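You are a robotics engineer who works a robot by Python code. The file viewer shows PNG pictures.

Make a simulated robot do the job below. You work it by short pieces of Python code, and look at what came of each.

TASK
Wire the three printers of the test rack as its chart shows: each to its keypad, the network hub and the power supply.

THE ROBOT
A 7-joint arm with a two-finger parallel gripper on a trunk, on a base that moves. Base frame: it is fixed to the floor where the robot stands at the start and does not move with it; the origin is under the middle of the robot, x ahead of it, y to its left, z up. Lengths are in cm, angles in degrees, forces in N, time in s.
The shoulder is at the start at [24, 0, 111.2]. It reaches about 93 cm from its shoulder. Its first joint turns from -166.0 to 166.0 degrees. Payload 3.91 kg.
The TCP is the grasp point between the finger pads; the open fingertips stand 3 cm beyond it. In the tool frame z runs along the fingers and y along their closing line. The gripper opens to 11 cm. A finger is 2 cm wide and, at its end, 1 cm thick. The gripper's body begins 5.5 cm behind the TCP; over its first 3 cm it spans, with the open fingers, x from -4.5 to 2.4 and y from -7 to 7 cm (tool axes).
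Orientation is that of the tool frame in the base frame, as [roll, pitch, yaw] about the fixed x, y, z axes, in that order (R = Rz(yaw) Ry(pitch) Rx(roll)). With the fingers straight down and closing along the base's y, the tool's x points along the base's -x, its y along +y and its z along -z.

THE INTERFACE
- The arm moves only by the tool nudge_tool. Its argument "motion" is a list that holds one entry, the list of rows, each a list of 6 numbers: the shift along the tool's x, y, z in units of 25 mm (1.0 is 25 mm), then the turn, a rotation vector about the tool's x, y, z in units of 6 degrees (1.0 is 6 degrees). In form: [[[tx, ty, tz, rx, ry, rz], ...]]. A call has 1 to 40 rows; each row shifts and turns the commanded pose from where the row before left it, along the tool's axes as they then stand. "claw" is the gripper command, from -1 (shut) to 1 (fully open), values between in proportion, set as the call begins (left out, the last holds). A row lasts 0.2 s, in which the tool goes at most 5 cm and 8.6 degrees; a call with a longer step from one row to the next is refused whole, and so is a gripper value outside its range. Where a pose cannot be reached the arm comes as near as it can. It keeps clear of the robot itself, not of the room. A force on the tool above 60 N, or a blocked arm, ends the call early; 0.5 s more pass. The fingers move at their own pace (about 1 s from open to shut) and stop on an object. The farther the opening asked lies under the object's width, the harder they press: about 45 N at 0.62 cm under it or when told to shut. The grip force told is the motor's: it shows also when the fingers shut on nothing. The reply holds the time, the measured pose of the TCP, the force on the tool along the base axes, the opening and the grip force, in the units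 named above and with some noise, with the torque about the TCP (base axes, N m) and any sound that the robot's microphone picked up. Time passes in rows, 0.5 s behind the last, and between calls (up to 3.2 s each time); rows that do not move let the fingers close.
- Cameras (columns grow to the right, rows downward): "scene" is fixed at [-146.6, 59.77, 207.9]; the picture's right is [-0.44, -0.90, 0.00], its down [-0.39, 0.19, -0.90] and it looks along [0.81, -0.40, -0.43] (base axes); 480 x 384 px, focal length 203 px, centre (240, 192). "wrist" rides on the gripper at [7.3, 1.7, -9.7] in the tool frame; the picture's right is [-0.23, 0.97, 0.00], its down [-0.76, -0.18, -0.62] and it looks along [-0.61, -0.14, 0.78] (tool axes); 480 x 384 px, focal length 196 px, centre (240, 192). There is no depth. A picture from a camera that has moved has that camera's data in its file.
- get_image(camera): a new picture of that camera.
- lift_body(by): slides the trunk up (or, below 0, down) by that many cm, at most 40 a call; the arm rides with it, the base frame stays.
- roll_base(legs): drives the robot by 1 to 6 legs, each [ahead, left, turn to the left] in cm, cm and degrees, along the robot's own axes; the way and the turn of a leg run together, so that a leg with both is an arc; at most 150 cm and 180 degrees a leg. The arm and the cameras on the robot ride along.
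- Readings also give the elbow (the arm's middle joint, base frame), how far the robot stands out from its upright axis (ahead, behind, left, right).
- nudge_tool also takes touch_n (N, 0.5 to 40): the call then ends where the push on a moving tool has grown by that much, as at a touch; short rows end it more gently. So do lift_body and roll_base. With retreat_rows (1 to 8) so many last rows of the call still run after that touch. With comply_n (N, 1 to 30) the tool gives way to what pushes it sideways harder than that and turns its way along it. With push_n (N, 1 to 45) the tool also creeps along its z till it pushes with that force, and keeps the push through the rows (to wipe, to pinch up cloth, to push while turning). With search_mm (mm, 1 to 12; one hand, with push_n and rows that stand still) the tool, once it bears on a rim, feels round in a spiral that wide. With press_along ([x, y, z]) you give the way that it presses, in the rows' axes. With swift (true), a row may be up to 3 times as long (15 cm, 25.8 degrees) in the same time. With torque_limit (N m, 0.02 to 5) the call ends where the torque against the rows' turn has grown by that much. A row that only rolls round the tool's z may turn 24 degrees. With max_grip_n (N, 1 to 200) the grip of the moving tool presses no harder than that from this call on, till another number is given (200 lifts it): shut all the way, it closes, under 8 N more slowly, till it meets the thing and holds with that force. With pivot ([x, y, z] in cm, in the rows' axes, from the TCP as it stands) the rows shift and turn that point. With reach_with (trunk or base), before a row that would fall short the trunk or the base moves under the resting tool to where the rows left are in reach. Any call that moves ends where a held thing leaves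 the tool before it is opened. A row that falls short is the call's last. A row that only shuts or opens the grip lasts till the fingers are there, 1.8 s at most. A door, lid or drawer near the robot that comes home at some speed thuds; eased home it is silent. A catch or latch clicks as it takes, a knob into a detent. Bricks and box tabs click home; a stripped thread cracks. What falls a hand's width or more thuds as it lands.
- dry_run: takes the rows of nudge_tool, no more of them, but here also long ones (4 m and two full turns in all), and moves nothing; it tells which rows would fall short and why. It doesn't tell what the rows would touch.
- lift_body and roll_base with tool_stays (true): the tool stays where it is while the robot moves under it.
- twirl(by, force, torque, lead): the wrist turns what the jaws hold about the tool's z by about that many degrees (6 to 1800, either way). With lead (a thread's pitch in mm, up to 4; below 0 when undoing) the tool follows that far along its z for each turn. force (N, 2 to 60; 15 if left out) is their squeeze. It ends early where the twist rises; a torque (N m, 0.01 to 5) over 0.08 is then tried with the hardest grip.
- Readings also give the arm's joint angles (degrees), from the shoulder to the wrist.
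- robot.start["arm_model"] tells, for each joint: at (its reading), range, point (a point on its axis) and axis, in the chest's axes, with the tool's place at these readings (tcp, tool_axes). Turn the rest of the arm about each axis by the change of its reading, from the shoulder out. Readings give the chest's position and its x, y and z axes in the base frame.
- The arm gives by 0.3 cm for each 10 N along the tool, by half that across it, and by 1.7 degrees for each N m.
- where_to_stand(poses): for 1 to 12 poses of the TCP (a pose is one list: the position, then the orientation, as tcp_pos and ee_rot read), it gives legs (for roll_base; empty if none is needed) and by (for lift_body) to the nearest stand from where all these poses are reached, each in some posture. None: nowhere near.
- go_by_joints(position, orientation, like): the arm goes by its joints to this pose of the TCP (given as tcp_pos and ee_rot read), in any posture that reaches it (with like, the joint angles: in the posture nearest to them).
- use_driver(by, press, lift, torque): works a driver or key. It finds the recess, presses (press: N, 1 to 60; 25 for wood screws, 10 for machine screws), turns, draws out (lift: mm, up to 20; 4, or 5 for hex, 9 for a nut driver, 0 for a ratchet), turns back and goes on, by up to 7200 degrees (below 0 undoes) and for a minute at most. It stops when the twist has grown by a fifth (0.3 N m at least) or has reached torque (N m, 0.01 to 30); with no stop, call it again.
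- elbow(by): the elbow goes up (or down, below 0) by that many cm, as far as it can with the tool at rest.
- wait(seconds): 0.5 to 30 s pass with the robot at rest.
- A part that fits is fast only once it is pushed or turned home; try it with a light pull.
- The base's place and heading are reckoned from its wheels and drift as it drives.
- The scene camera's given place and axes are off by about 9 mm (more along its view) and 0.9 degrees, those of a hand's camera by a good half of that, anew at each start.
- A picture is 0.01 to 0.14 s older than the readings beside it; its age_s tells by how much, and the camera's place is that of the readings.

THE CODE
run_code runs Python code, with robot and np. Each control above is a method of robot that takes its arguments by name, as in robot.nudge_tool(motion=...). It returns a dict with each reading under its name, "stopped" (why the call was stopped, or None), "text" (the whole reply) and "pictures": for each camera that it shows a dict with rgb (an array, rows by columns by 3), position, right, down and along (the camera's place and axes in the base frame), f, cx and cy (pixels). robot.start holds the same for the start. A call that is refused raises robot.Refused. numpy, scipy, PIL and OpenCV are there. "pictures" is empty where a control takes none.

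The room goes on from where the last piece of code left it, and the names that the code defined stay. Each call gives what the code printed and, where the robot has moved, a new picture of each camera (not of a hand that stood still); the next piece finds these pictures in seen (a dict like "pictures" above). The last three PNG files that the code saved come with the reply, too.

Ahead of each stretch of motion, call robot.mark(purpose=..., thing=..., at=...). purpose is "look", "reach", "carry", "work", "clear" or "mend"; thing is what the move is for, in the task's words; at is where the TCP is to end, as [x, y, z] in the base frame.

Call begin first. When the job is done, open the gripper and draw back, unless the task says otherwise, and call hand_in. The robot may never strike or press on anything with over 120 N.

Request:
begin()

```text
The code runs in /workdir/runs/start0.
time_s: 0.0
tcp_pos: [41.79, -37.62, 110.85]
ee_rot: [180.0, 0.0, 179.9]
ft_force: [0.1, 0.0, 0.4]
ft_torque: [0.03, 0.02, -0.03]
grip_width: 11.0
grasp_force: 0.0
joint angles: [3.1, 112.0, 72.8, 111.6, 63.1, 96.7, 60.3]
elbow: [56.57, -5.2, 125.57]
trunk travel left (down, up): [-62.7, 5.6]
robot x, y, heading: [-0.24, 0.2, 0.0]
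stands out: [64.3, 34.0, 34.0, 44.6]
chest position: [14.02, 0.03, 111.09]
chest axes: [[1.0, 0.0, 0.0], [0.0, 1.0, 0.0], [0.0, 0.0, 1.0]]
at 0 s; pictures: scene, wrist
```

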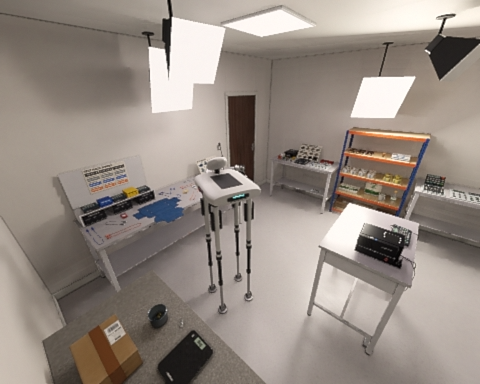

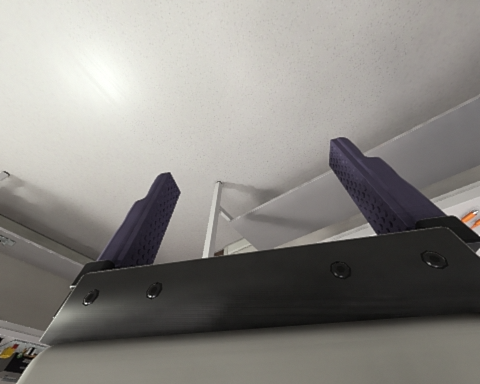

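```python
from PIL import Image
import cv2
print({k:v for k,v in robot.start.items() if k not in('pictures',)})
p=robot.start['pictures']
for k in p: print(k,{a:b for a,b in p[k].items() if a!='rgb'})
im=p['scene']['rgb']
def save(name,im,box=None,s=3):
    if box is not None:
        im=im[box[1]:box[3],box[0]:box[2]]
    Image.fromarray(np.asarray(im,dtype=np.uint8)).resize((int(im.shape[1]*s),int(im.shape[0]*s)),Image.LANCZOS).save(name)
save('a.png',im,None,3)
save('b.png',im,(50,140,260,290),6)
```

```text
{'stopped': None, 'text': 'time_s: 0.0\ntcp_pos: [41.79, -37.62, 110.85]\nee_rot: [180.0, 0.0, 179.9]\nft_force: [0.1, 0.0, 0.4]\nft_torque: [0.03, 0.02, -0.03]\ngrip_width: 11.0\ngrasp_force: 0.0\njoint angles: [3.1, 112.0, 72.8, 111.6, 63.1, 96.7, 60.3]\nelbow: [56.57, -5.2, 125.57]\ntrunk travel left (down, up): [-62.7, 5.6]\nrobot x, y, heading: [-0.24, 0.2, 0.0]\nstands out: [64.3, 34.0, 34.0, 44.6]\nchest position: [14.02, 0.03, 111.09]\nchest axes: [[1.0, 0.0, 0.0], [0.0, 1.0, 0.0], [0.0, 0.0, 1.0]]', 'time_s': 0.0, 'tcp_pos': [41.79, -37.62, 110.85], 'ee_rot': [180.0, 0.0, 179.9], 'ft_force': [0.1, 0.0, 0.4], 'ft_torque': [0.03, 0.02, -0.03], 'grip_width': 11.0, 'grasp_force': 0.0, 'joint angles': [3.1, 112.0, 72.8, 111.6, 63.1, 96.7, 60.3], 'elbow': [56.57, -5.2, 125.57], 'trunk travel left (down, up)': [-62.7, 5.6], 'robot x, y, heading': [-0.24, 0.2, 0.0], 'stands out': [64.3, 34.0, 34.0, 44.6], 'chest position': [14.02, 0.03, 111.09], 'chest axes': [[1.0, 0.0, 0.0], [0.0, 1.0, 0.0], [0.0, 0.0, 1.0]], 'arm_model': {'at': [3.13, 112.0, 72.81, 111.59, 63.1, 96.72, 60.29], 'range': [[-164.0, 164.0], [-66.0, 124.0], [-147.0, 147.0], [2.0, 147.0], [-164.0, 164.0], [-115.0, 115.0], [-172.0, 172.0]], 'point': [[10.0, 0.0, 10.0], [10.0, 0.0, 0.0], [20.0, -0.55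, 4.05], [42.76, -5.17, 14.45], [39.91, -16.5, 17.38], [27.87, -37.62, 20.25], [27.87, -37.62, 13.25]], 'axis': [[0.0, 0.0, -1.0], [-0.0547, -0.9985, 0.0], [0.9258, -0.0507, 0.3745], [0.3411, -0.3146, -0.8858], [-0.492, -0.8627, 0.117], [0.8687, -0.4954, -0.0003], [-0.0003, 0.0001, -1.0]], 'slides': [False, False, False, False, False, False, False], 'tcp': [27.87, -37.62, -0.25], 'tool_axes': [[-1.0, -0.0003, 0.0003], [-0.0003, 1.0, 0.0001], [-0.0003, 0.0001, -1.0]]}}
scene {'position': array([-146.6 ,   59.77,  207.9 ]), 'right': array([-0.4393, -0.8984,  0.    ]), 'down': array([-0.3887,  0.1901, -0.9015]), 'along': array([ 0.8099, -0.396 , -0.4327]), 'f': 203.0, 'cx': 240.0, 'cy': 192.0, 'age_s': 0.113}
wrist {'position': array([ 34.58, -35.88, 120.66]), 'right': array([ 0.2285,  0.9735, -0.0012]), 'down': array([ 0.7608, -0.1779,  0.6241]), 'along': array([ 0.6073, -0.1435, -0.7813]), 'f': 196.0, 'cx': 240.0, 'cy': 192.0, 'age_s': 0.101}
at 0 s; pictures: a.png, b.png
```

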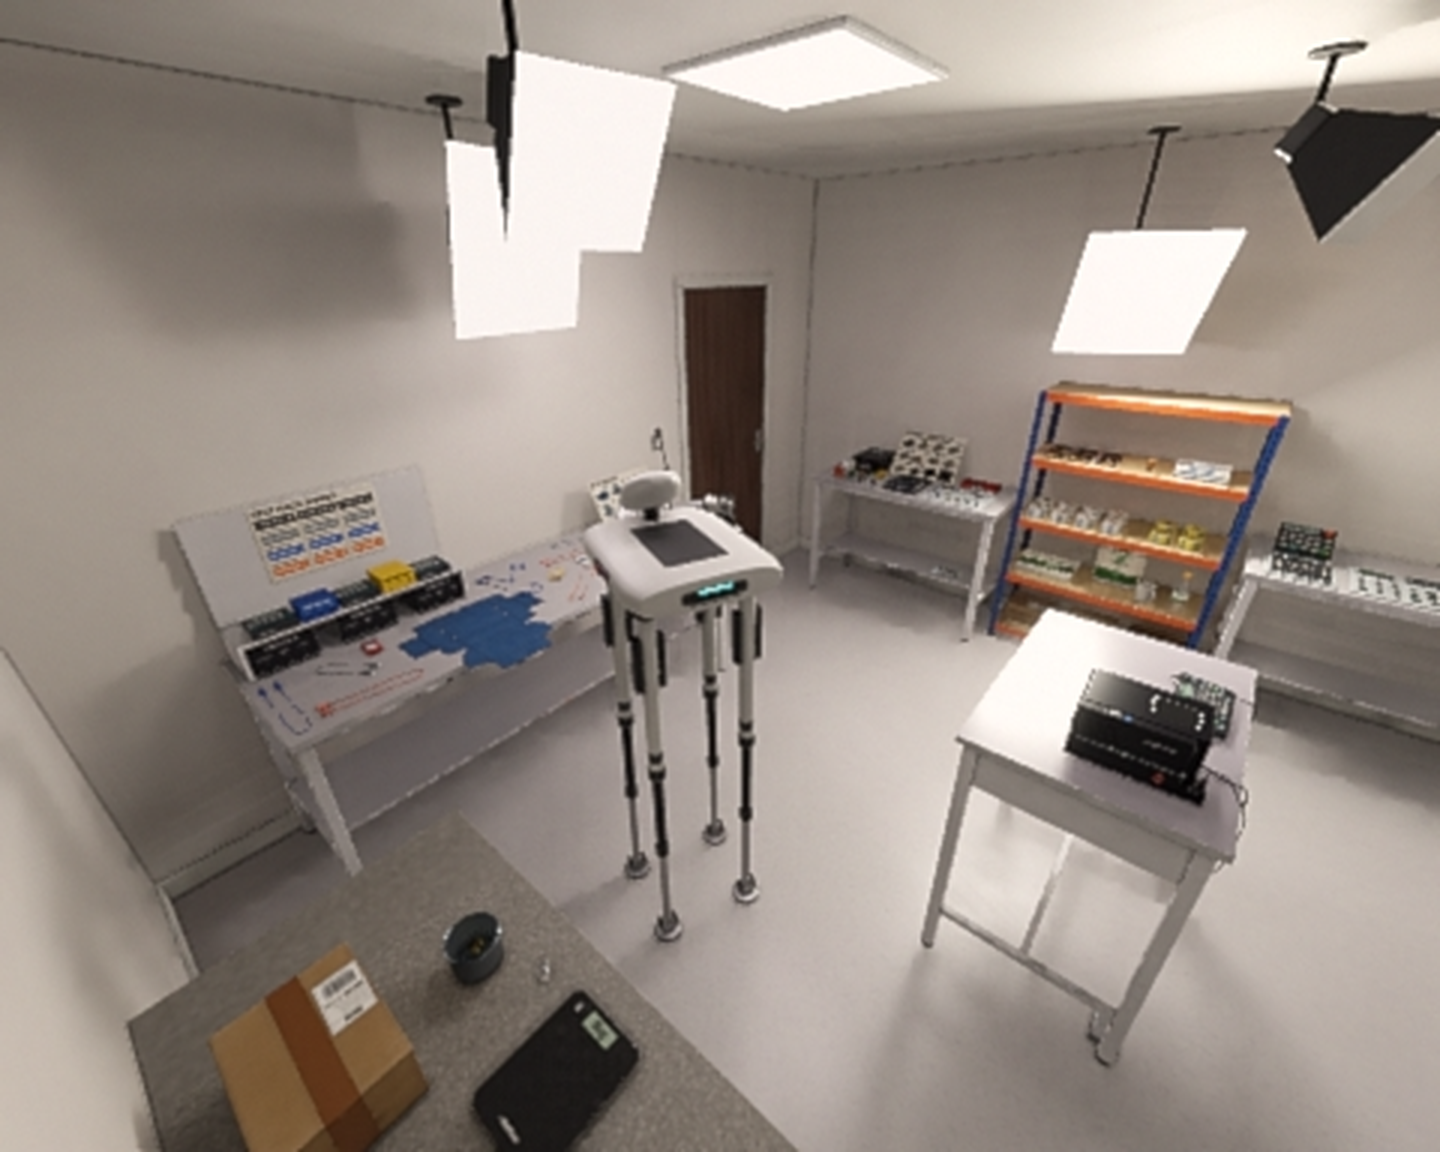

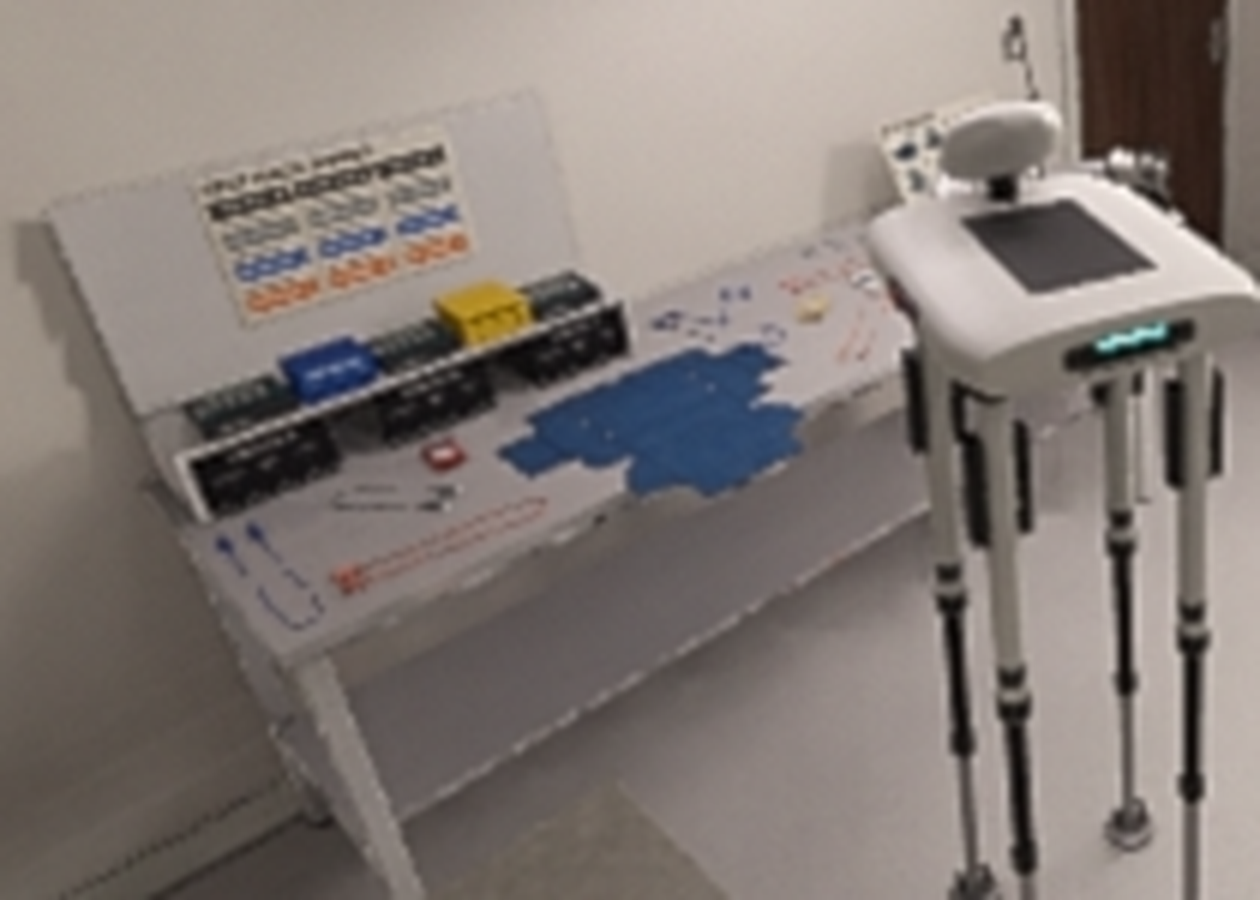

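```python
def ray(c,u,v):
    d=np.array(c['along'])+np.array(c['right'])*(u-c['cx'])/c['f']+np.array(c['down'])*(v-c['cy'])/c['f']
    return d/np.linalg.norm(d)
def onz(c,u,v,z):
    d=ray(c,u,v); o=np.array(c['position']); return o+d*(z-o[2])/d[2]
def ony(c,u,v,y):
    d=ray(c,u,v); o=np.array(c['position']); return o+d*(y-o[1])/d[1]
def proj(c,P):
    q=np.array(P,float)-np.array(c['position'])
    z=q@c['along']; return np.array([c['cx']+c['f']*(q@c['right'])/z, c['cy']+c['f']*(q@c['down'])/z])
r=robot.get_image(camera='scene'); print(r.keys(), r['text'])
def avg(cam,n=8):
    L=[robot.get_image(camera=cam)['pictures'][cam] for i in range(n)]
    c=dict(L[-1]); c['rgb']=np.mean([l['rgb'].astype(float) for l in L],0)
    return c
S0=avg('scene',12)
save('a.png',S0['rgb'],(50,140,170,260),10)
save('b.png',S0['rgb'],(130,140,250,260),10)
print(onz(S0,102.5,276.7,0))
for z in (70,75,80,85,90):
    print(z,[onz(S0,u,v,z).round(1) for u,v in[(97,250),(79,228),(200,205),(195,177)]])
```

```text
dict_keys(['stopped', 'text', 'taken', 'pictures']) taken
[ 96.36727049 134.78267494   0.        ]
70 [array([ 54.8, 117.9,  70. ]), array([106.9, 141.3,  70. ]), array([98.5,  1.6, 70. ]), array([206. , -19.7,  70. ])]
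75 [array([ 47.5, 115.8,  75. ]), array([ 97.7, 138.3,  75. ]), array([89.6,  3.7, 75. ]), array([193.2, -16.8,  75. ])]
80 [array([ 40.2, 113.7,  80. ]), array([ 88.5, 135.4,  80. ]), array([80.7,  5.8, 80. ]), array([180.4, -13.9,  80. ])]
85 [array([ 32.9, 111.6,  85. ]), array([ 79.3, 132.4,  85. ]), array([71.8,  7.9, 85. ]), array([167.6, -11. ,  85. ])]
90 [array([ 25.6, 109.5,  90. ]), array([ 70.1, 129.5,  90. ]), array([62.9, 10.1, 90. ]), array([154.8,  -8.1,  90. ])]
at 0 s; pictures: a.png, b.png
```

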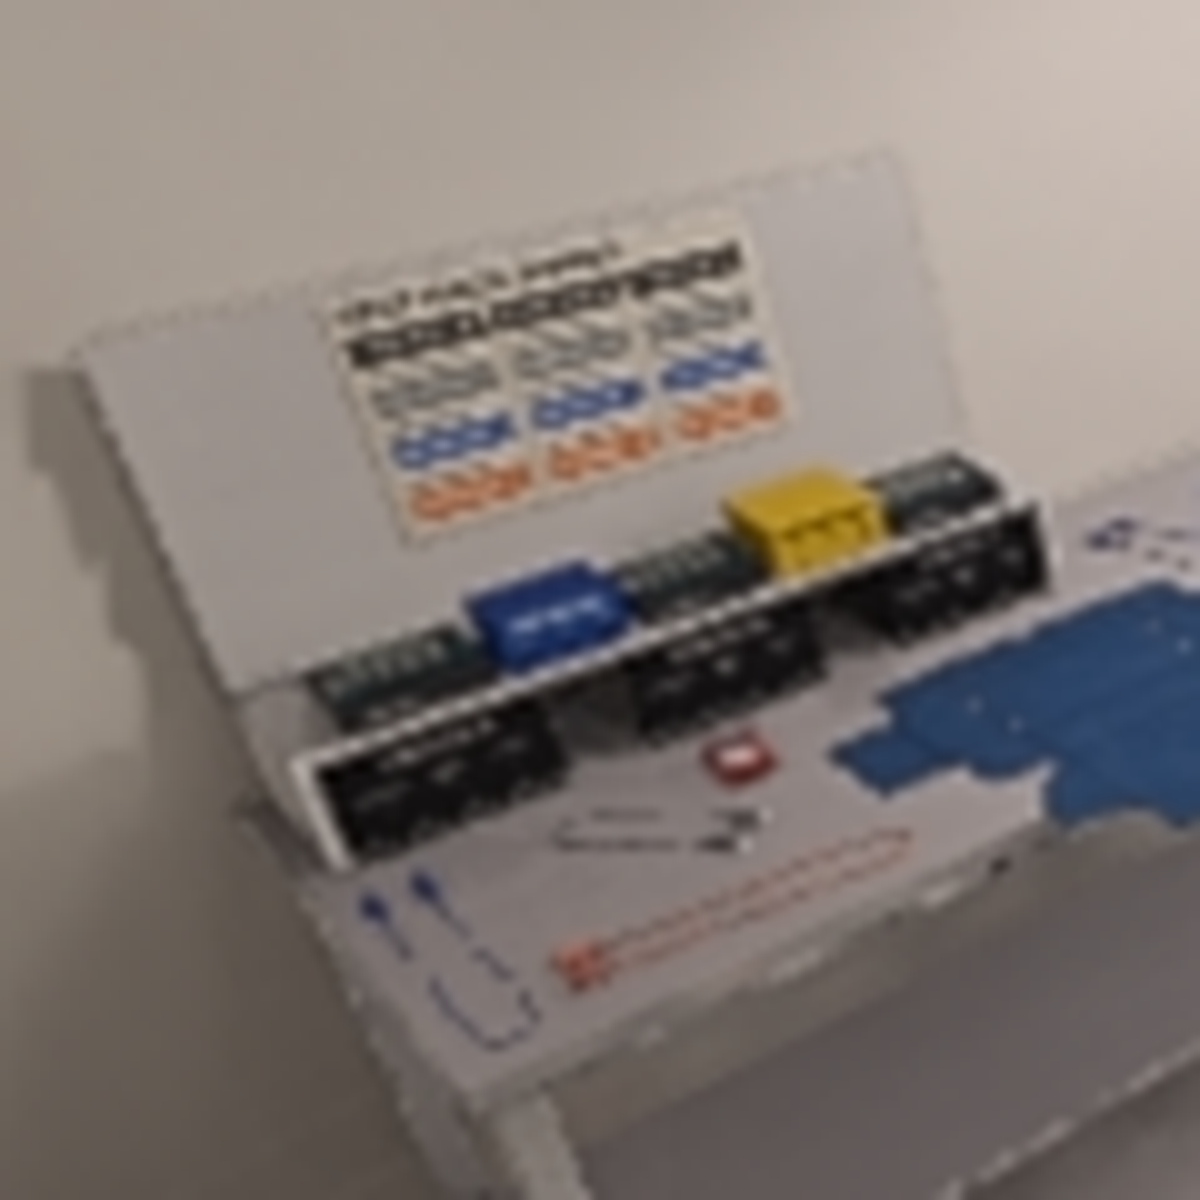

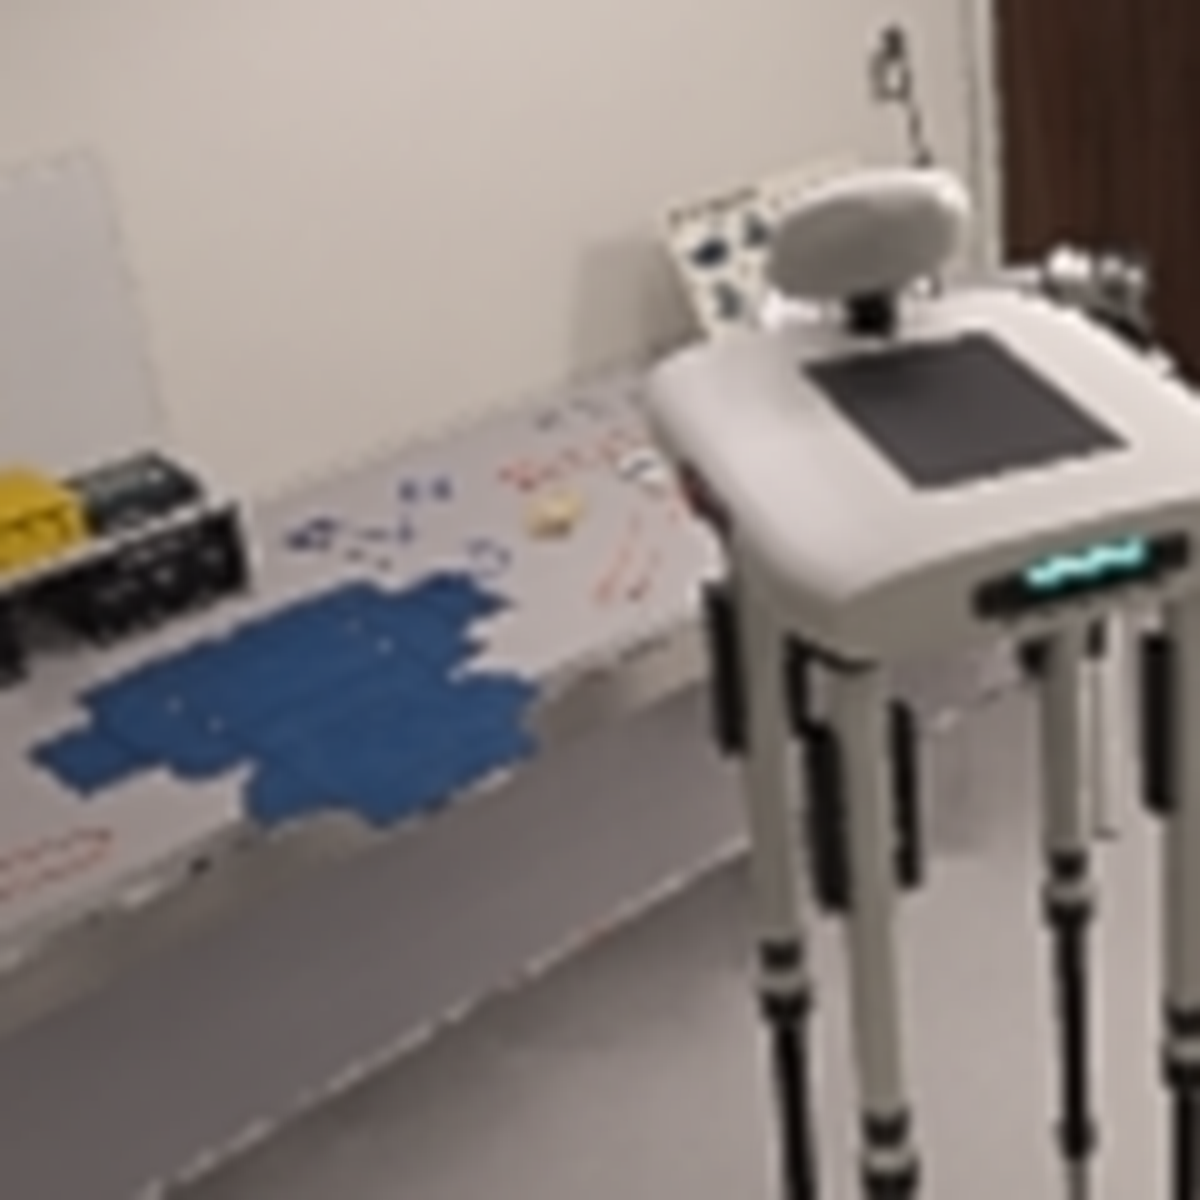

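```python
A=onz(S0,97,250,75);B=onz(S0,200,205,75)
eu=(B-A)/np.linalg.norm(B-A); ew=np.array([-eu[1],eu[0],0]); print(eu,ew,np.degrees(np.arctan2(ew[1],ew[0])),A@ew)
def rect(c,O,e1,e2,n1,n2,s):
    # picture with columns along e1, rows along e2, s px per cm
    jj,ii=np.meshgrid(np.arange(int(n1*s)),np.arange(int(n2*s)))
    P=np.array(O)+jj[...,None]/s*np.array(e1)+ii[...,None]/s*np.array(e2)
    q=P-np.array(c['position']); z=q@c['along']
    u=c['cx']+c['f']*(q@c['right'])/z; v=c['cy']+c['f']*(q@c['down'])/z
    u[z<=0]=-10
    return cv2.remap(np.asarray(c['rgb'],np.float32),(u-0.5).astype(np.float32),(v-0.5).astype(np.float32),cv2.INTER_CUBIC).clip(0,255).astype(np.uint8)
im=rect(S0,A-10*eu+70*ew,eu,-ew,220,80,7)
for k in range(0,220,10): cv2.putText(im,str(k-10),(k*7,12),0,0.4,(255,0,0),1); cv2.line(im,(k*7,14),(k*7,22),(255,0,0))
for k in range(0,80,10): cv2.putText(im,str(70-k),(0,k*7),0,0.4,(255,0,0),1)
save('a.png',im,None,1)
for u,v in [(84.5,227),(155,198.5),(222,310),(249,297),(212,289),(238,278)]:
    z=75 if v<250 else 0
    P=onz(S0,u,v,z); print(P.round(1),((P-A)@eu).round(1),((P-A)@ew).round(1))
print('robot',(-A)@eu,(-A)@ew)
for u,v in [(152,271),(266,383),(43,341),(320,246),(348,203),(410,286)]:
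    print([onz(S0,u,v,z).round(0) for z in (75,90)])
save('b.png',robot.start['pictures']['wrist']['rgb'],None,3)
```

```text
[ 0.35122479 -0.93629116  0.        ] [0.93629116 0.35122479 0.        ] 20.562247174411045 85.18572820696866
[ 97.3 133.2  75. ] 1.2 52.7
[136.   55.8  75. ] 87.3 61.7
[-11.2  15.    0. ] 73.7 -90.4
[-10.3 -18.3   0. ] 105.3 -101.3
[18.3 16.1  0. ] 83.1 -62.4
[ 19.2 -18.5   0. ] 115.8 -73.7
robot 91.75766910454747 -85.18572820696866
[array([-3., 71., 75.]), array([-19.,  70.,  90.])]
[array([-106.,   25.,   75.]), array([-111.,   29.,   90.])]
[array([-31., 134.,  75.]), array([-44., 126.,  90.])]
[array([-41., -78.,  75.]), array([-53., -63.,  90.])]
[array([   7., -179.,   75.]), array([ -11., -152.,   90.])]
[array([-106., -106.,   75.]), array([-110.,  -87.,   90.])]
at 0 s; pictures: a.png, b.png
```

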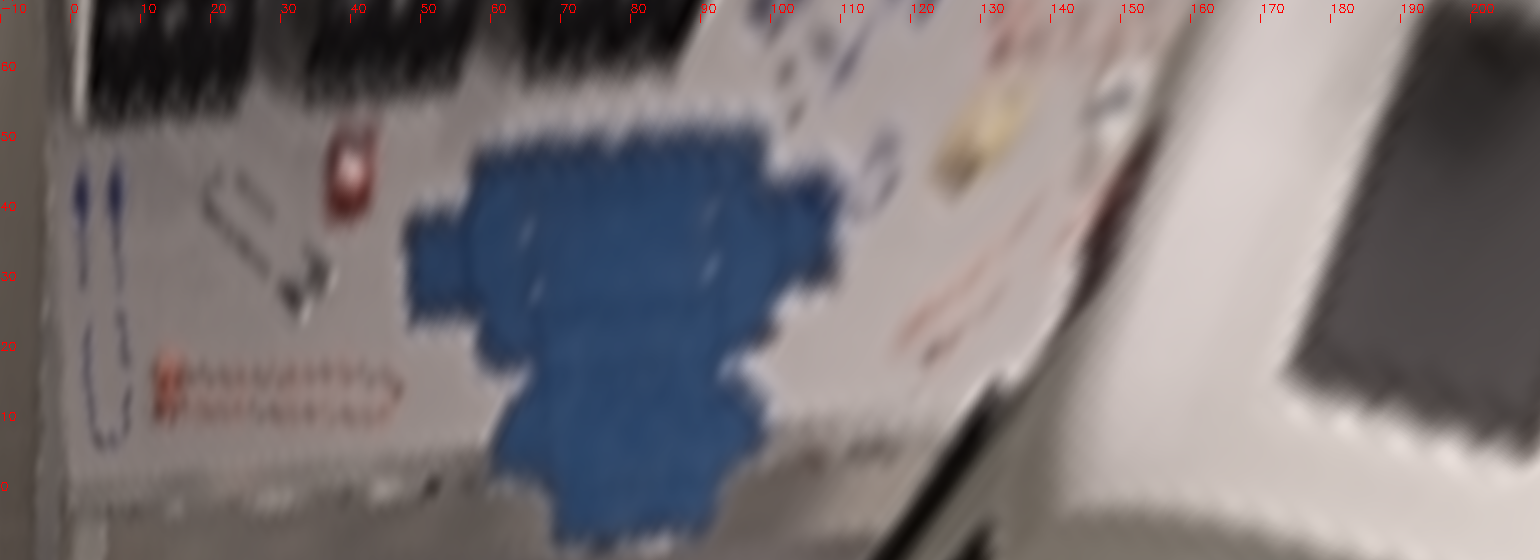

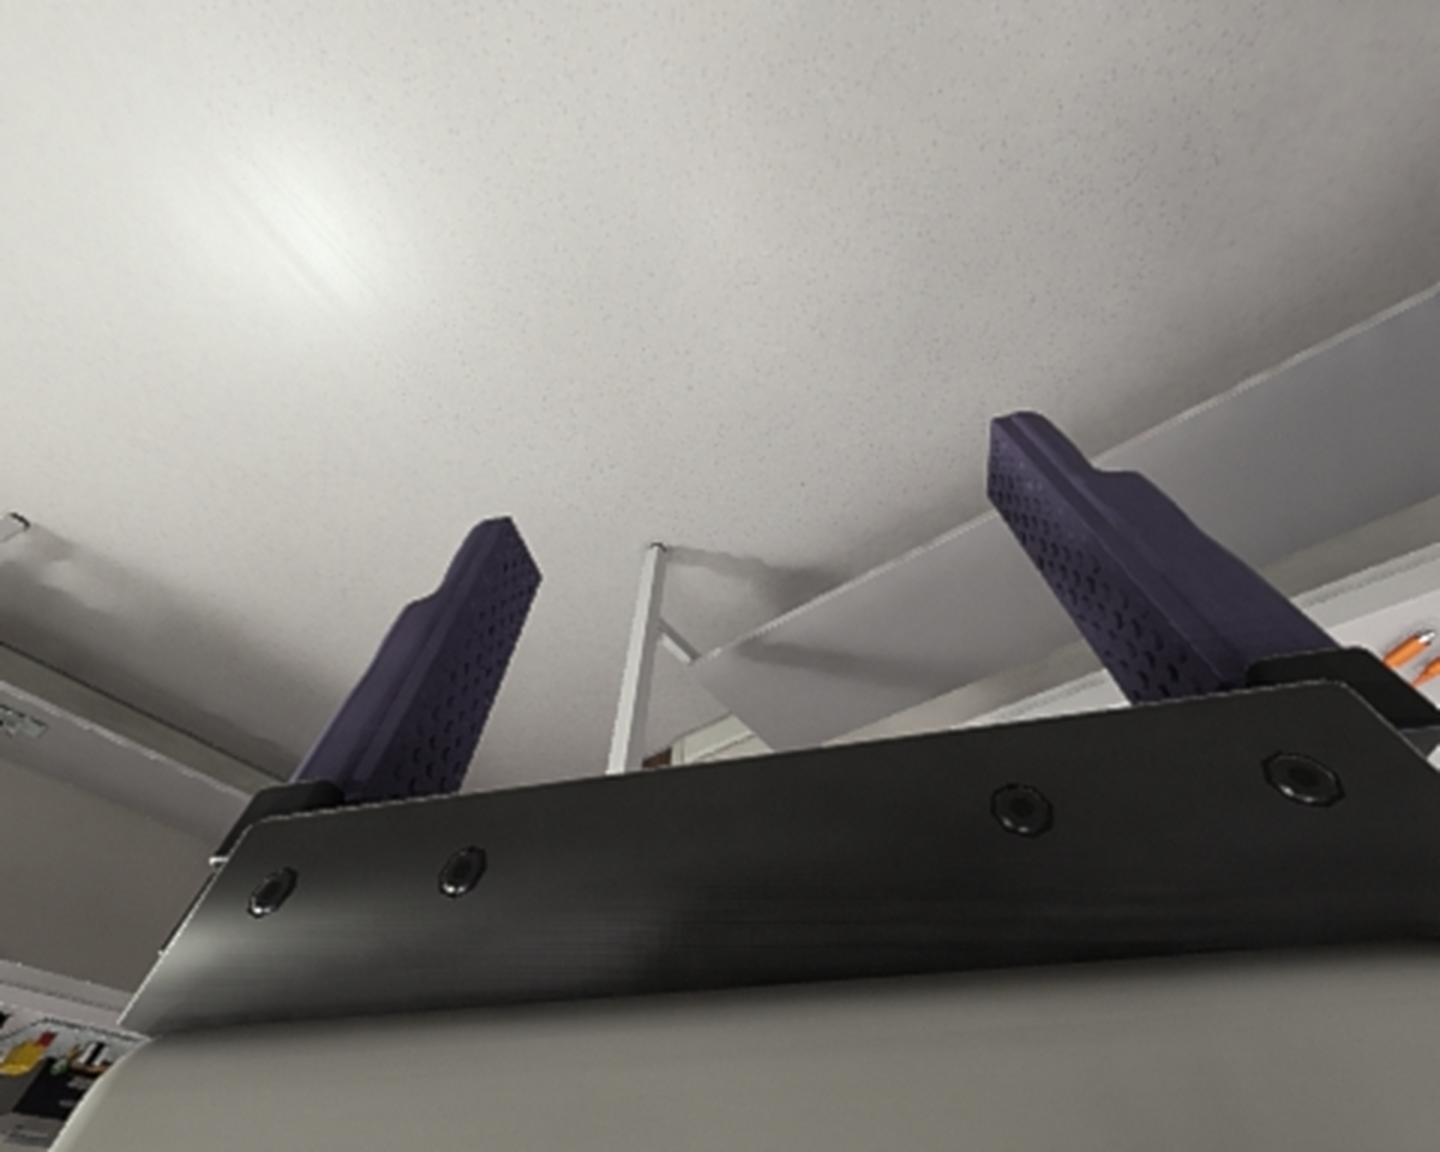

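```python
from scipy.spatial.transform import Rotation as Rot, Slerp
np.set_printoptions(precision=2,suppress=True,linewidth=160)
ST=dict(robot.start)
def upd(r):
    global ST
    for k,v in r.items():
        if k not in('pictures',): ST[k]=v
    return r
def cur(): return np.array(ST['tcp_pos'],float), Rot.from_euler('xyz',ST['ee_rot'],degrees=True).as_matrix()
def Rz(a): return Rot.from_euler('z',a,degrees=True).as_matrix()
def Ry(a): return Rot.from_euler('y',a,degrees=True).as_matrix()
def Rx(a): return Rot.from_euler('x',a,degrees=True).as_matrix()
R0=np.diag([-1.,1,-1])
def tool(yaw,tilt,roll=0):   # fingers down, tipped forward by tilt, camera behind/below
    return Rz(yaw)@Rx(roll)@Ry(-tilt)@R0
def eul(R): return Rot.from_matrix(R).as_euler('xyz',degrees=True)
def path(wps,v=3.5,w=7.0,start=None,blend=True,ease=True):
    p0,Rs=start if start is not None else cur()
    P=[p0]+[np.array(a,float) for a,b in wps]; RR=[Rs]
    for a,b in wps: RR.append(RR[-1] if b is None else b)
    d=[max(np.linalg.norm(P[i+1]-P[i])/v,np.degrees(Rot.from_matrix(RR[i].T@RR[i+1]).magnitude())/w,1e-3) for i in range(len(wps))]
    T=np.r_[0,np.cumsum(d)]; sl=Slerp(T,Rot.from_matrix(np.array(RR))); P=np.array(P)
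    n=int(np.ceil(T[-1]))
    if ease and n>=2:
        sp=np.ones(n+1); sp[0]=0.55; sp[-1]=0.45
    else: sp=np.ones(max(n,1))
    ts=np.cumsum(sp)/sp.sum()*T[-1]; ts[-1]=T[-1]
    pts=np.array([[np.interp(t,T,P[:,k]) for k in range(3)] for t in ts])
    if blend and len(pts)>3:
        q=np.vstack([p0,pts]); q2=q.copy(); q2[1:-1]=0.2*q[:-2]+0.6*q[1:-1]+0.2*q[2:]; pts=q2[1:]
    return [(pts[i],sl(min(ts[i],T[-1])).as_matrix()) for i in range(len(ts))]
def torows(poses,start=None):
    p,R=start if start is not None else cur(); rows=[]
    for q,Q in poses:
        rows.append([float(x) for x in np.r_[R.T@(q-p)/2.5,np.degrees(Rot.from_matrix(R.T@Q).as_rotvec())/6]]); p,R=q,Q
    return rows
def brief(r):
    ks=['time_s','tcp_pos','ee_rot','ft_force','ft_torque','grip_width','grasp_force','joint angles','elbow','robot x, y, heading','stopped']
    print(' | '.join(f"{k}:{r.get(k)}" for k in ks))
    known=set(ks)|{'trunk travel left (down, up)','stands out','chest position','chest axes'}
    for l in r['text'].split('\n'):
        if l.split(':')[0] not in known: print('   >',l)
def go(wps,v=3.5,w=7.0,hold=0,quiet=False,blend=True,ease=True,**kw):
    rows=torows(path(wps,v,w,blend=blend,ease=ease))+[[0.]*6]*hold
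    while rows:
        r=upd(robot.nudge_tool(motion=[rows[:40]],**kw)); rows=rows[40:]
        if r['stopped']: break
    if not quiet or r['stopped']: brief(r)
    return r
def dry(wps,v=3.5,w=7.0):
    rows=torows(path(wps,v,w))
    if len(rows)>40: rows=torows(path(wps,v*len(rows)/37,w*len(rows)/37))
    r=robot.dry_run(motion=[rows]); print(r['text']); return r
AM=robot.start['arm_model']
def fk(q):
    R=np.eye(3); t=np.zeros(3); pts=[]
    for i in range(7):
        a=np.array(AM['axis'][i]); a=a/np.linalg.norm(a); p=np.array(AM['point'][i])
        pts.append(R@p+t)
        Ri=Rot.from_rotvec(a*np.radians(q[i]-AM['at'][i])).as_matrix()
        t=R@(p-Ri@p)+t; R=R@Ri
    return R@np.array(AM['tcp'])+t, R@np.array(AM['tool_axes']).T, np.array(pts)
print(fk([0,90,0,0,0,0,0]))
r=dry([([72,-5,118],tool(0,45))]); print({k:v for k,v in r.items() if k!='text'})
```

```text
(array([102.5 ,  -0.02,  -0.  ]), array([[-0.,  0.,  1.],
       [ 0.,  1., -0.],
       [-1.,  0., -0.]]), array([[10.  ,  0.  , 10.  ],
       [10.  ,  0.  ,  0.  ],
       [20.8 , -0.  ,  0.  ],
       [46.  , -0.01,  3.53],
       [57.52, -0.01,  0.01],
       [82.  , -0.01, -0.  ],
       [89.  , -0.01, -0.  ]]))
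every row is in reach
{'stopped': None, 'every row is in reach': '', 'pictures': {}}
at 0 s; pictures: scene, wrist
```

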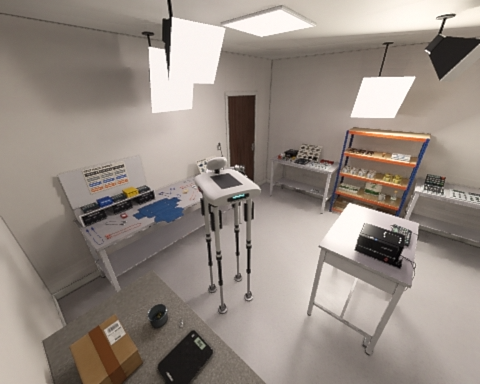

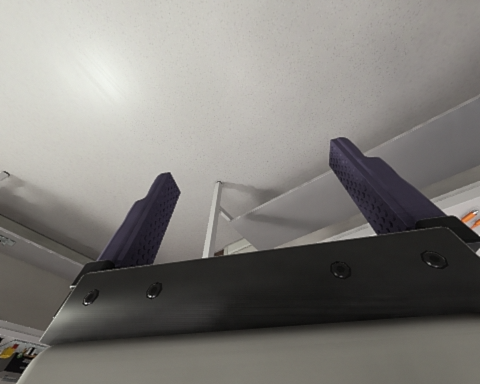

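```python
def W(n=3):
    c=avg('wrist',n); return c
def show(name,c,box=None,s=3,gamma=1.0):
    im=np.asarray(c['rgb'],float)[::-1,::-1]
    im=255*(im/255)**gamma
    save(name,im.clip(0,255),box,s)
robot.mark(purpose='look',thing='test rack, chart and cables',at=[103,35,118])
r=go([([60,-28,114],tool(0,15)),([72,-3,118],tool(0,35))])
r=upd(robot.roll_base(legs=[[38,8,26]])); brief(r)
C1=W(); show('a.png',C1)
```

```text
time_s:3.5 | tcp_pos:[72.08, -2.93, 118.06] | ee_rot:[-179.9, 34.8, -179.8] | ft_force:[0.7, 0.5, -0.3] | ft_torque:[0.02, -0.02, 0.02] | grip_width:11.0 | grasp_force:0.1 | joint angles:[-55.9, 102.3, 58.8, 117.4, 95.8, 96.0, 117.7] | elbow:[46.21, 27.15, 120.47] | robot x, y, heading:[-0.24, 0.2, 0.0] | stopped:None
   > joints allow a turn about the tool's z of: [50.0, -290.0]
time_s:6.3 | tcp_pos:[100.49, 46.52, 117.76] | ee_rot:[180.0, 34.8, -152.8] | ft_force:[0.7, -0.7, 0.2] | ft_torque:[0.0, 0.03, -0.01] | grip_width:11.0 | grasp_force:0.1 | joint angles:[-55.9, 102.4, 58.8, 117.5, 95.9, 96.1, 117.6] | elbow:[63.58, 61.29, 120.85] | robot x, y, heading:[34.99, 16.35, 27.0] | stopped:None
at 6 s; pictures: scene, wrist, a.png
```

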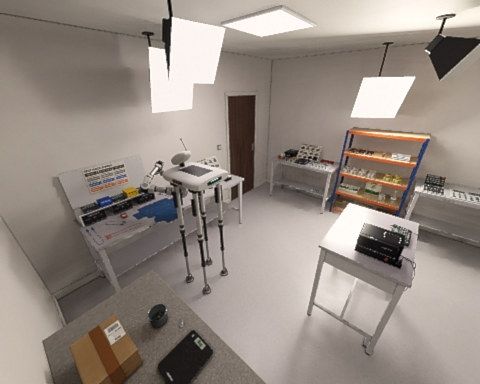

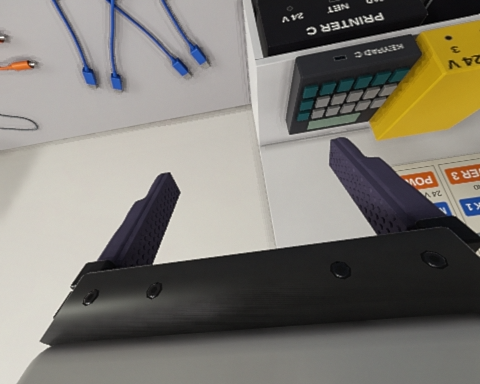

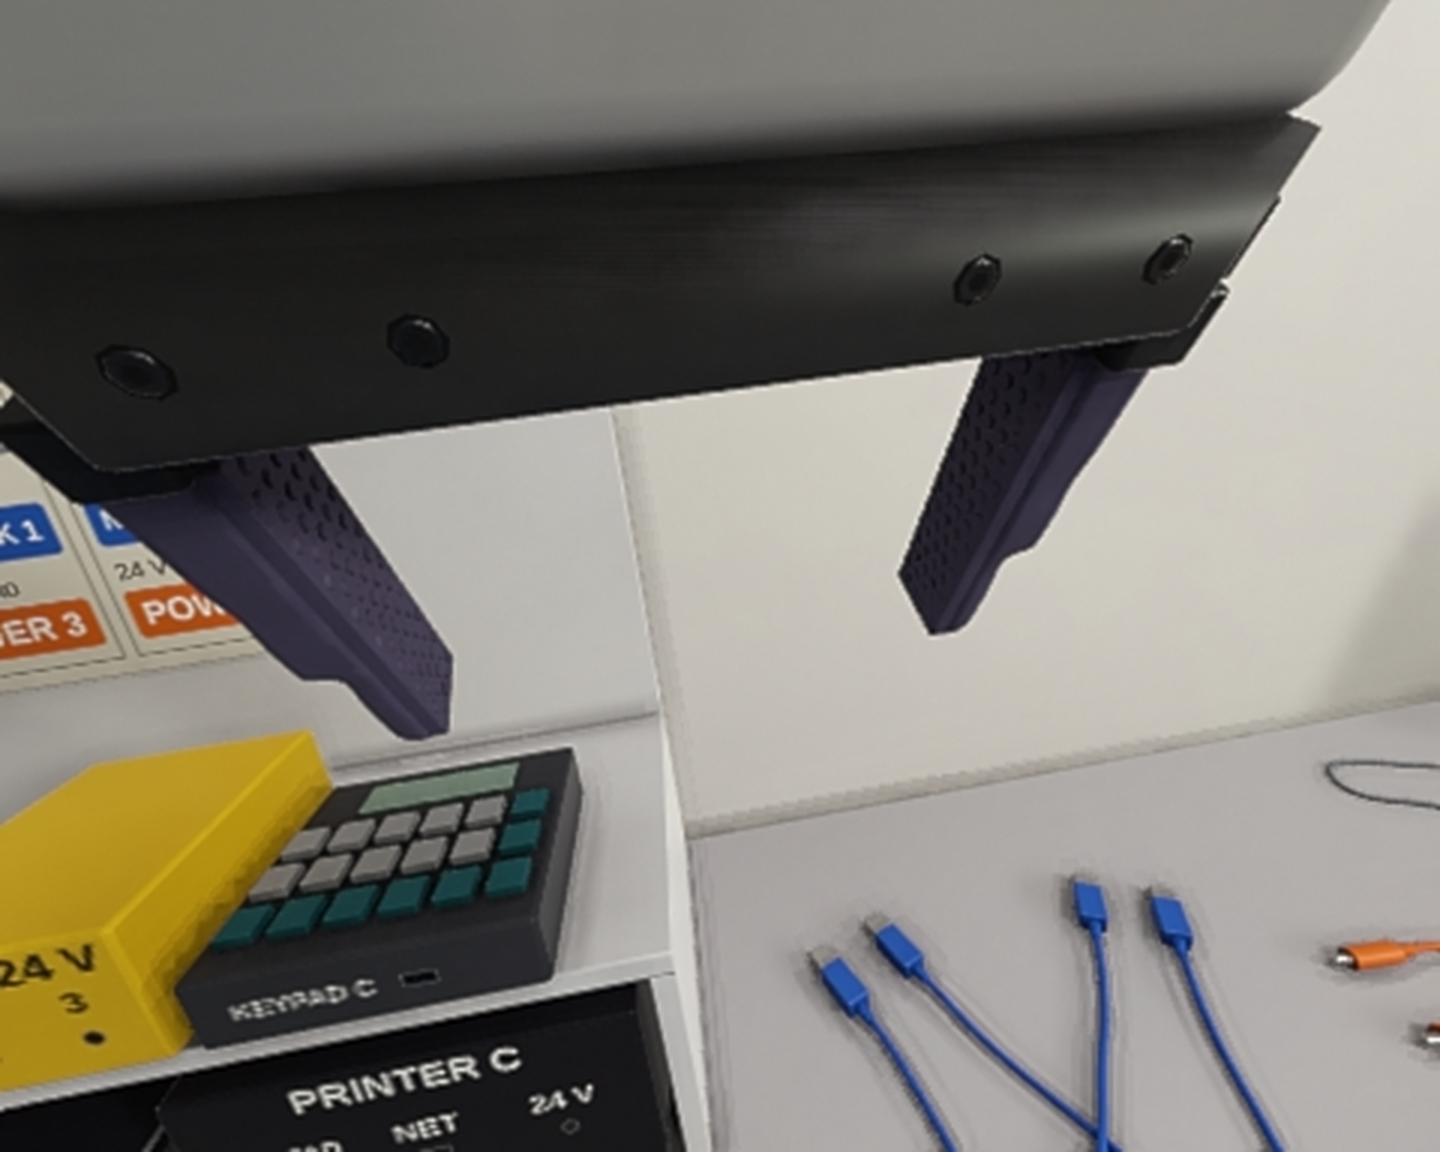

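```python
def fl(x,y,s=3,box=(0,0)): return 480-(box[0]+x/s), 384-(box[1]+y/s)
def tri(obs):
    Am=np.zeros((3,3)); b=np.zeros(3); L=[]
    for c,u,v in obs:
        d=ray(c,u,v); M=np.eye(3)-np.outer(d,d); Am+=M; b+=M@c['position']; L.append((M,c['position']))
    P=np.linalg.solve(Am,b); return P,np.array([np.linalg.norm(M@(P-o)) for M,o in L])
print(tri([(C1,*fl(672,950)),(S0,153,190.3)]))
print(tri([(C1,*fl(572,748)),(S0,145.5,185.5)]))
print(tri([(C1,*fl(308,732)),(S0,132,186.8)]))
print(tri([(C1,*fl(842,985)),(S0,160,194)]))
print(tri([(C1,*fl(1375,957)),(S0,181.5,187)]))
print(C1['position'])
S1=avg('scene',10)
save('a.png',S1['rgb'],(130,130,260,240),10)
```

```text
(array([108.37,  55.09,  98.45]), array([1.84, 1.84]))
(array([116.95,  63.42, 102.99]), array([1.27, 1.27]))
(array([112.42,  78.53, 106.08]), array([1.07, 1.07]))
(array([113.52,  47.96,  90.22]), array([1.2, 1.2]))
(array([118.65,  20.7 ,  92.05]), array([1., 1.]))
[ 89.33  42.51 121.72]
at 6 s; pictures: a.png
```

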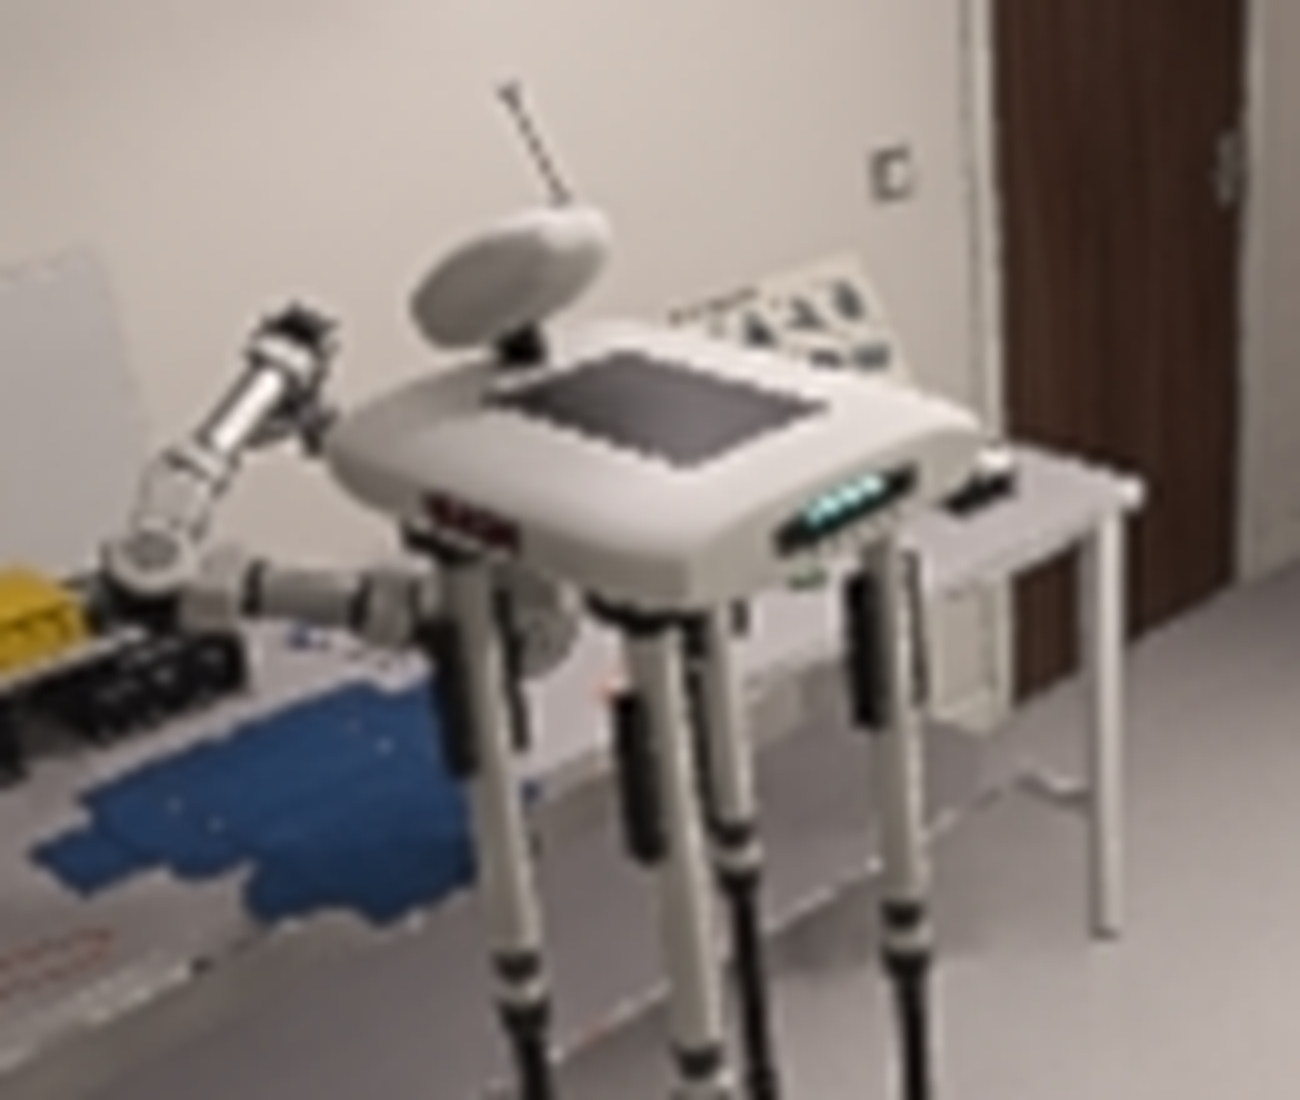

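```python
F=onz(S1,240.5,223.5,0); print(F)
for z in (84,86,88,90,92): print(z,proj(S1,[F[0],F[1],z]), onz(S1,244,179,z), onz(S1,97,250,z))
H=88
A=onz(S0,97,250,H);B=onz(S1,244,179.5,H)
eu=(B-A)/np.linalg.norm(B-A); ew=np.array([-eu[1],eu[0],0]); print(eu,ew,np.degrees(np.arctan2(ew[1],ew[0])),A@ew,np.linalg.norm(B-A))
def uw(P): P=np.array(P,float); return np.array([(P-A)@eu,(P-A)@ew,P[2]])
def xyz(u,w,z): q=A+u*eu+w*ew; q=q.copy(); q[2]=z; return q
def top(c,u0,u1,w0,w1,z,s,step=10,name='a.png',gamma=1.0):
    im=rect(c,xyz(u0,w1,z),eu,-ew,u1-u0,w1-w0,s)
    im=(255*(im/255.)**gamma).astype(np.uint8)
    for k in np.arange(np.ceil(u0/step)*step,u1,step):
        x=int((k-u0)*s); cv2.putText(im,'%g'%k,(x,12),0,0.4,(255,0,0),1); cv2.line(im,(x,14),(x,22),(255,0,0))
    for k in np.arange(np.ceil(w0/step)*step,w1,step):
        y=int((w1-k)*s); cv2.putText(im,'%g'%k,(10,y+4),0,0.4,(255,0,0),1); cv2.line(im,(0,y),(8,y),(255,0,0))
    if name: save(name,im,None,1)
    return im
top(S0,-10,210,-10,80,H,7)
top(C1,30,190,-10,80,H,9,name='b.png')
print(uw([35,16.35,0]),uw(ST['tcp_pos']),uw(C1['position']),ST['stands out'])
```

```text
[125.17 -74.11   0.  ]
84 [240.55 179.95] [126.38 -80.95  84.  ] [ 34.38 112.03  84.  ]
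86 [240.55 178.8 ] [121.97 -78.68  86.  ] [ 31.46 111.19  86.  ]
88 [240.55 177.64] [117.57 -76.41  88.  ] [ 28.54 110.35  88.  ]
90 [240.55 176.47] [113.16 -74.14  90.  ] [ 25.62 109.5   90.  ]
92 [240.56 175.29] [108.75 -71.87  92.  ] [ 22.7  108.66  92.  ]
[ 0.42 -0.91  0.  ] [0.91 0.42 0.  ] 25.132071780439446 72.70483254564316 205.23456982036416
[ 87.84 -34.07   0.  ] [ 88.34  38.03 117.76] [ 87.23  26.22 121.72] [74.6, 34.0, 34.0, 34.0]
at 6 s; pictures: a.png, b.png
```

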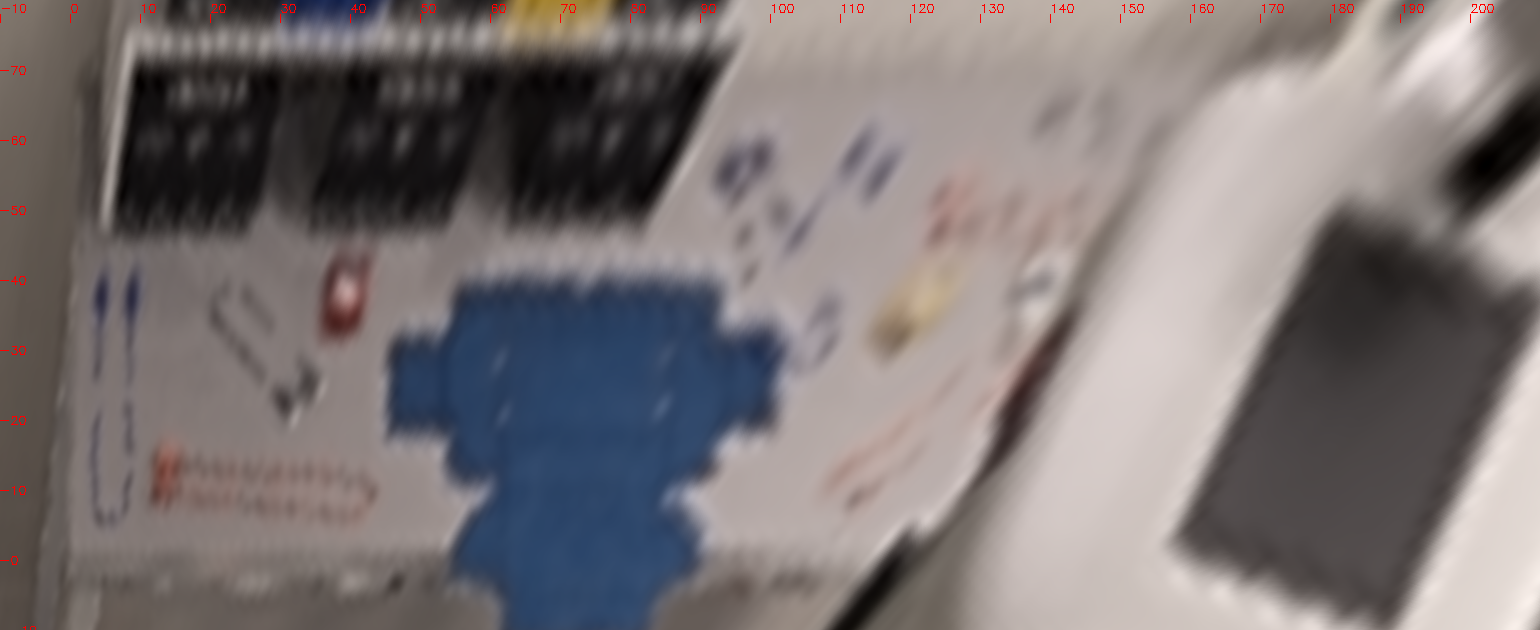

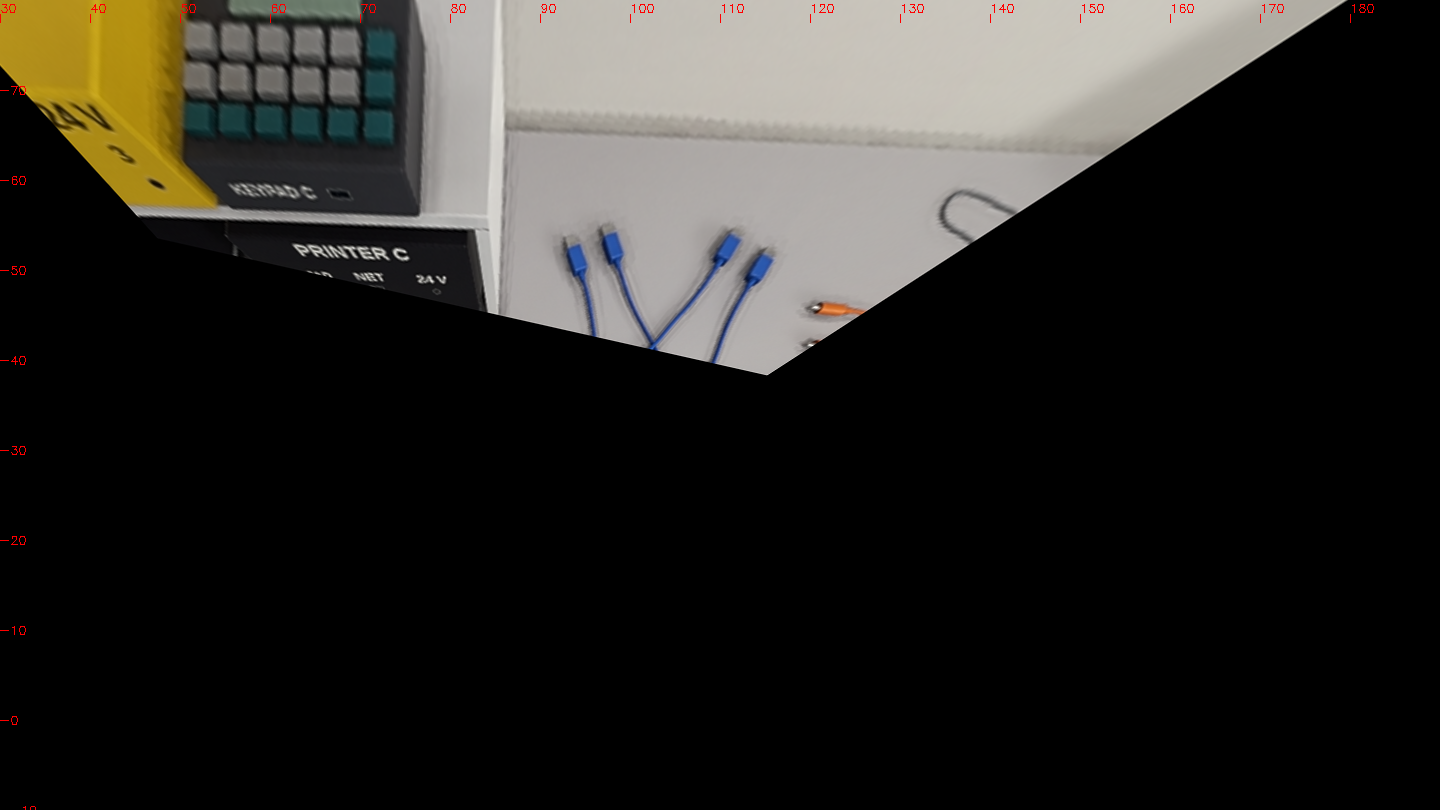

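```python
YAW=23.0
eu=np.array([np.sin(np.radians(YAW)),-np.cos(np.radians(YAW)),0]); ew=np.array([-eu[1],eu[0],0])
A=np.array([108.37,55.09,0])-84*eu-45*ew
print(uw([35,16.35,0]),uw(ST['tcp_pos']))
tgt=xyz(122,16,112)
r=dry([(tgt,tool(YAW+10,2))])
```

```text
[ 90.99 -37.67   0.  ] [ 88.81  34.4  117.76]
every row is in reach
at 6 s; pictures: scene, wrist
```

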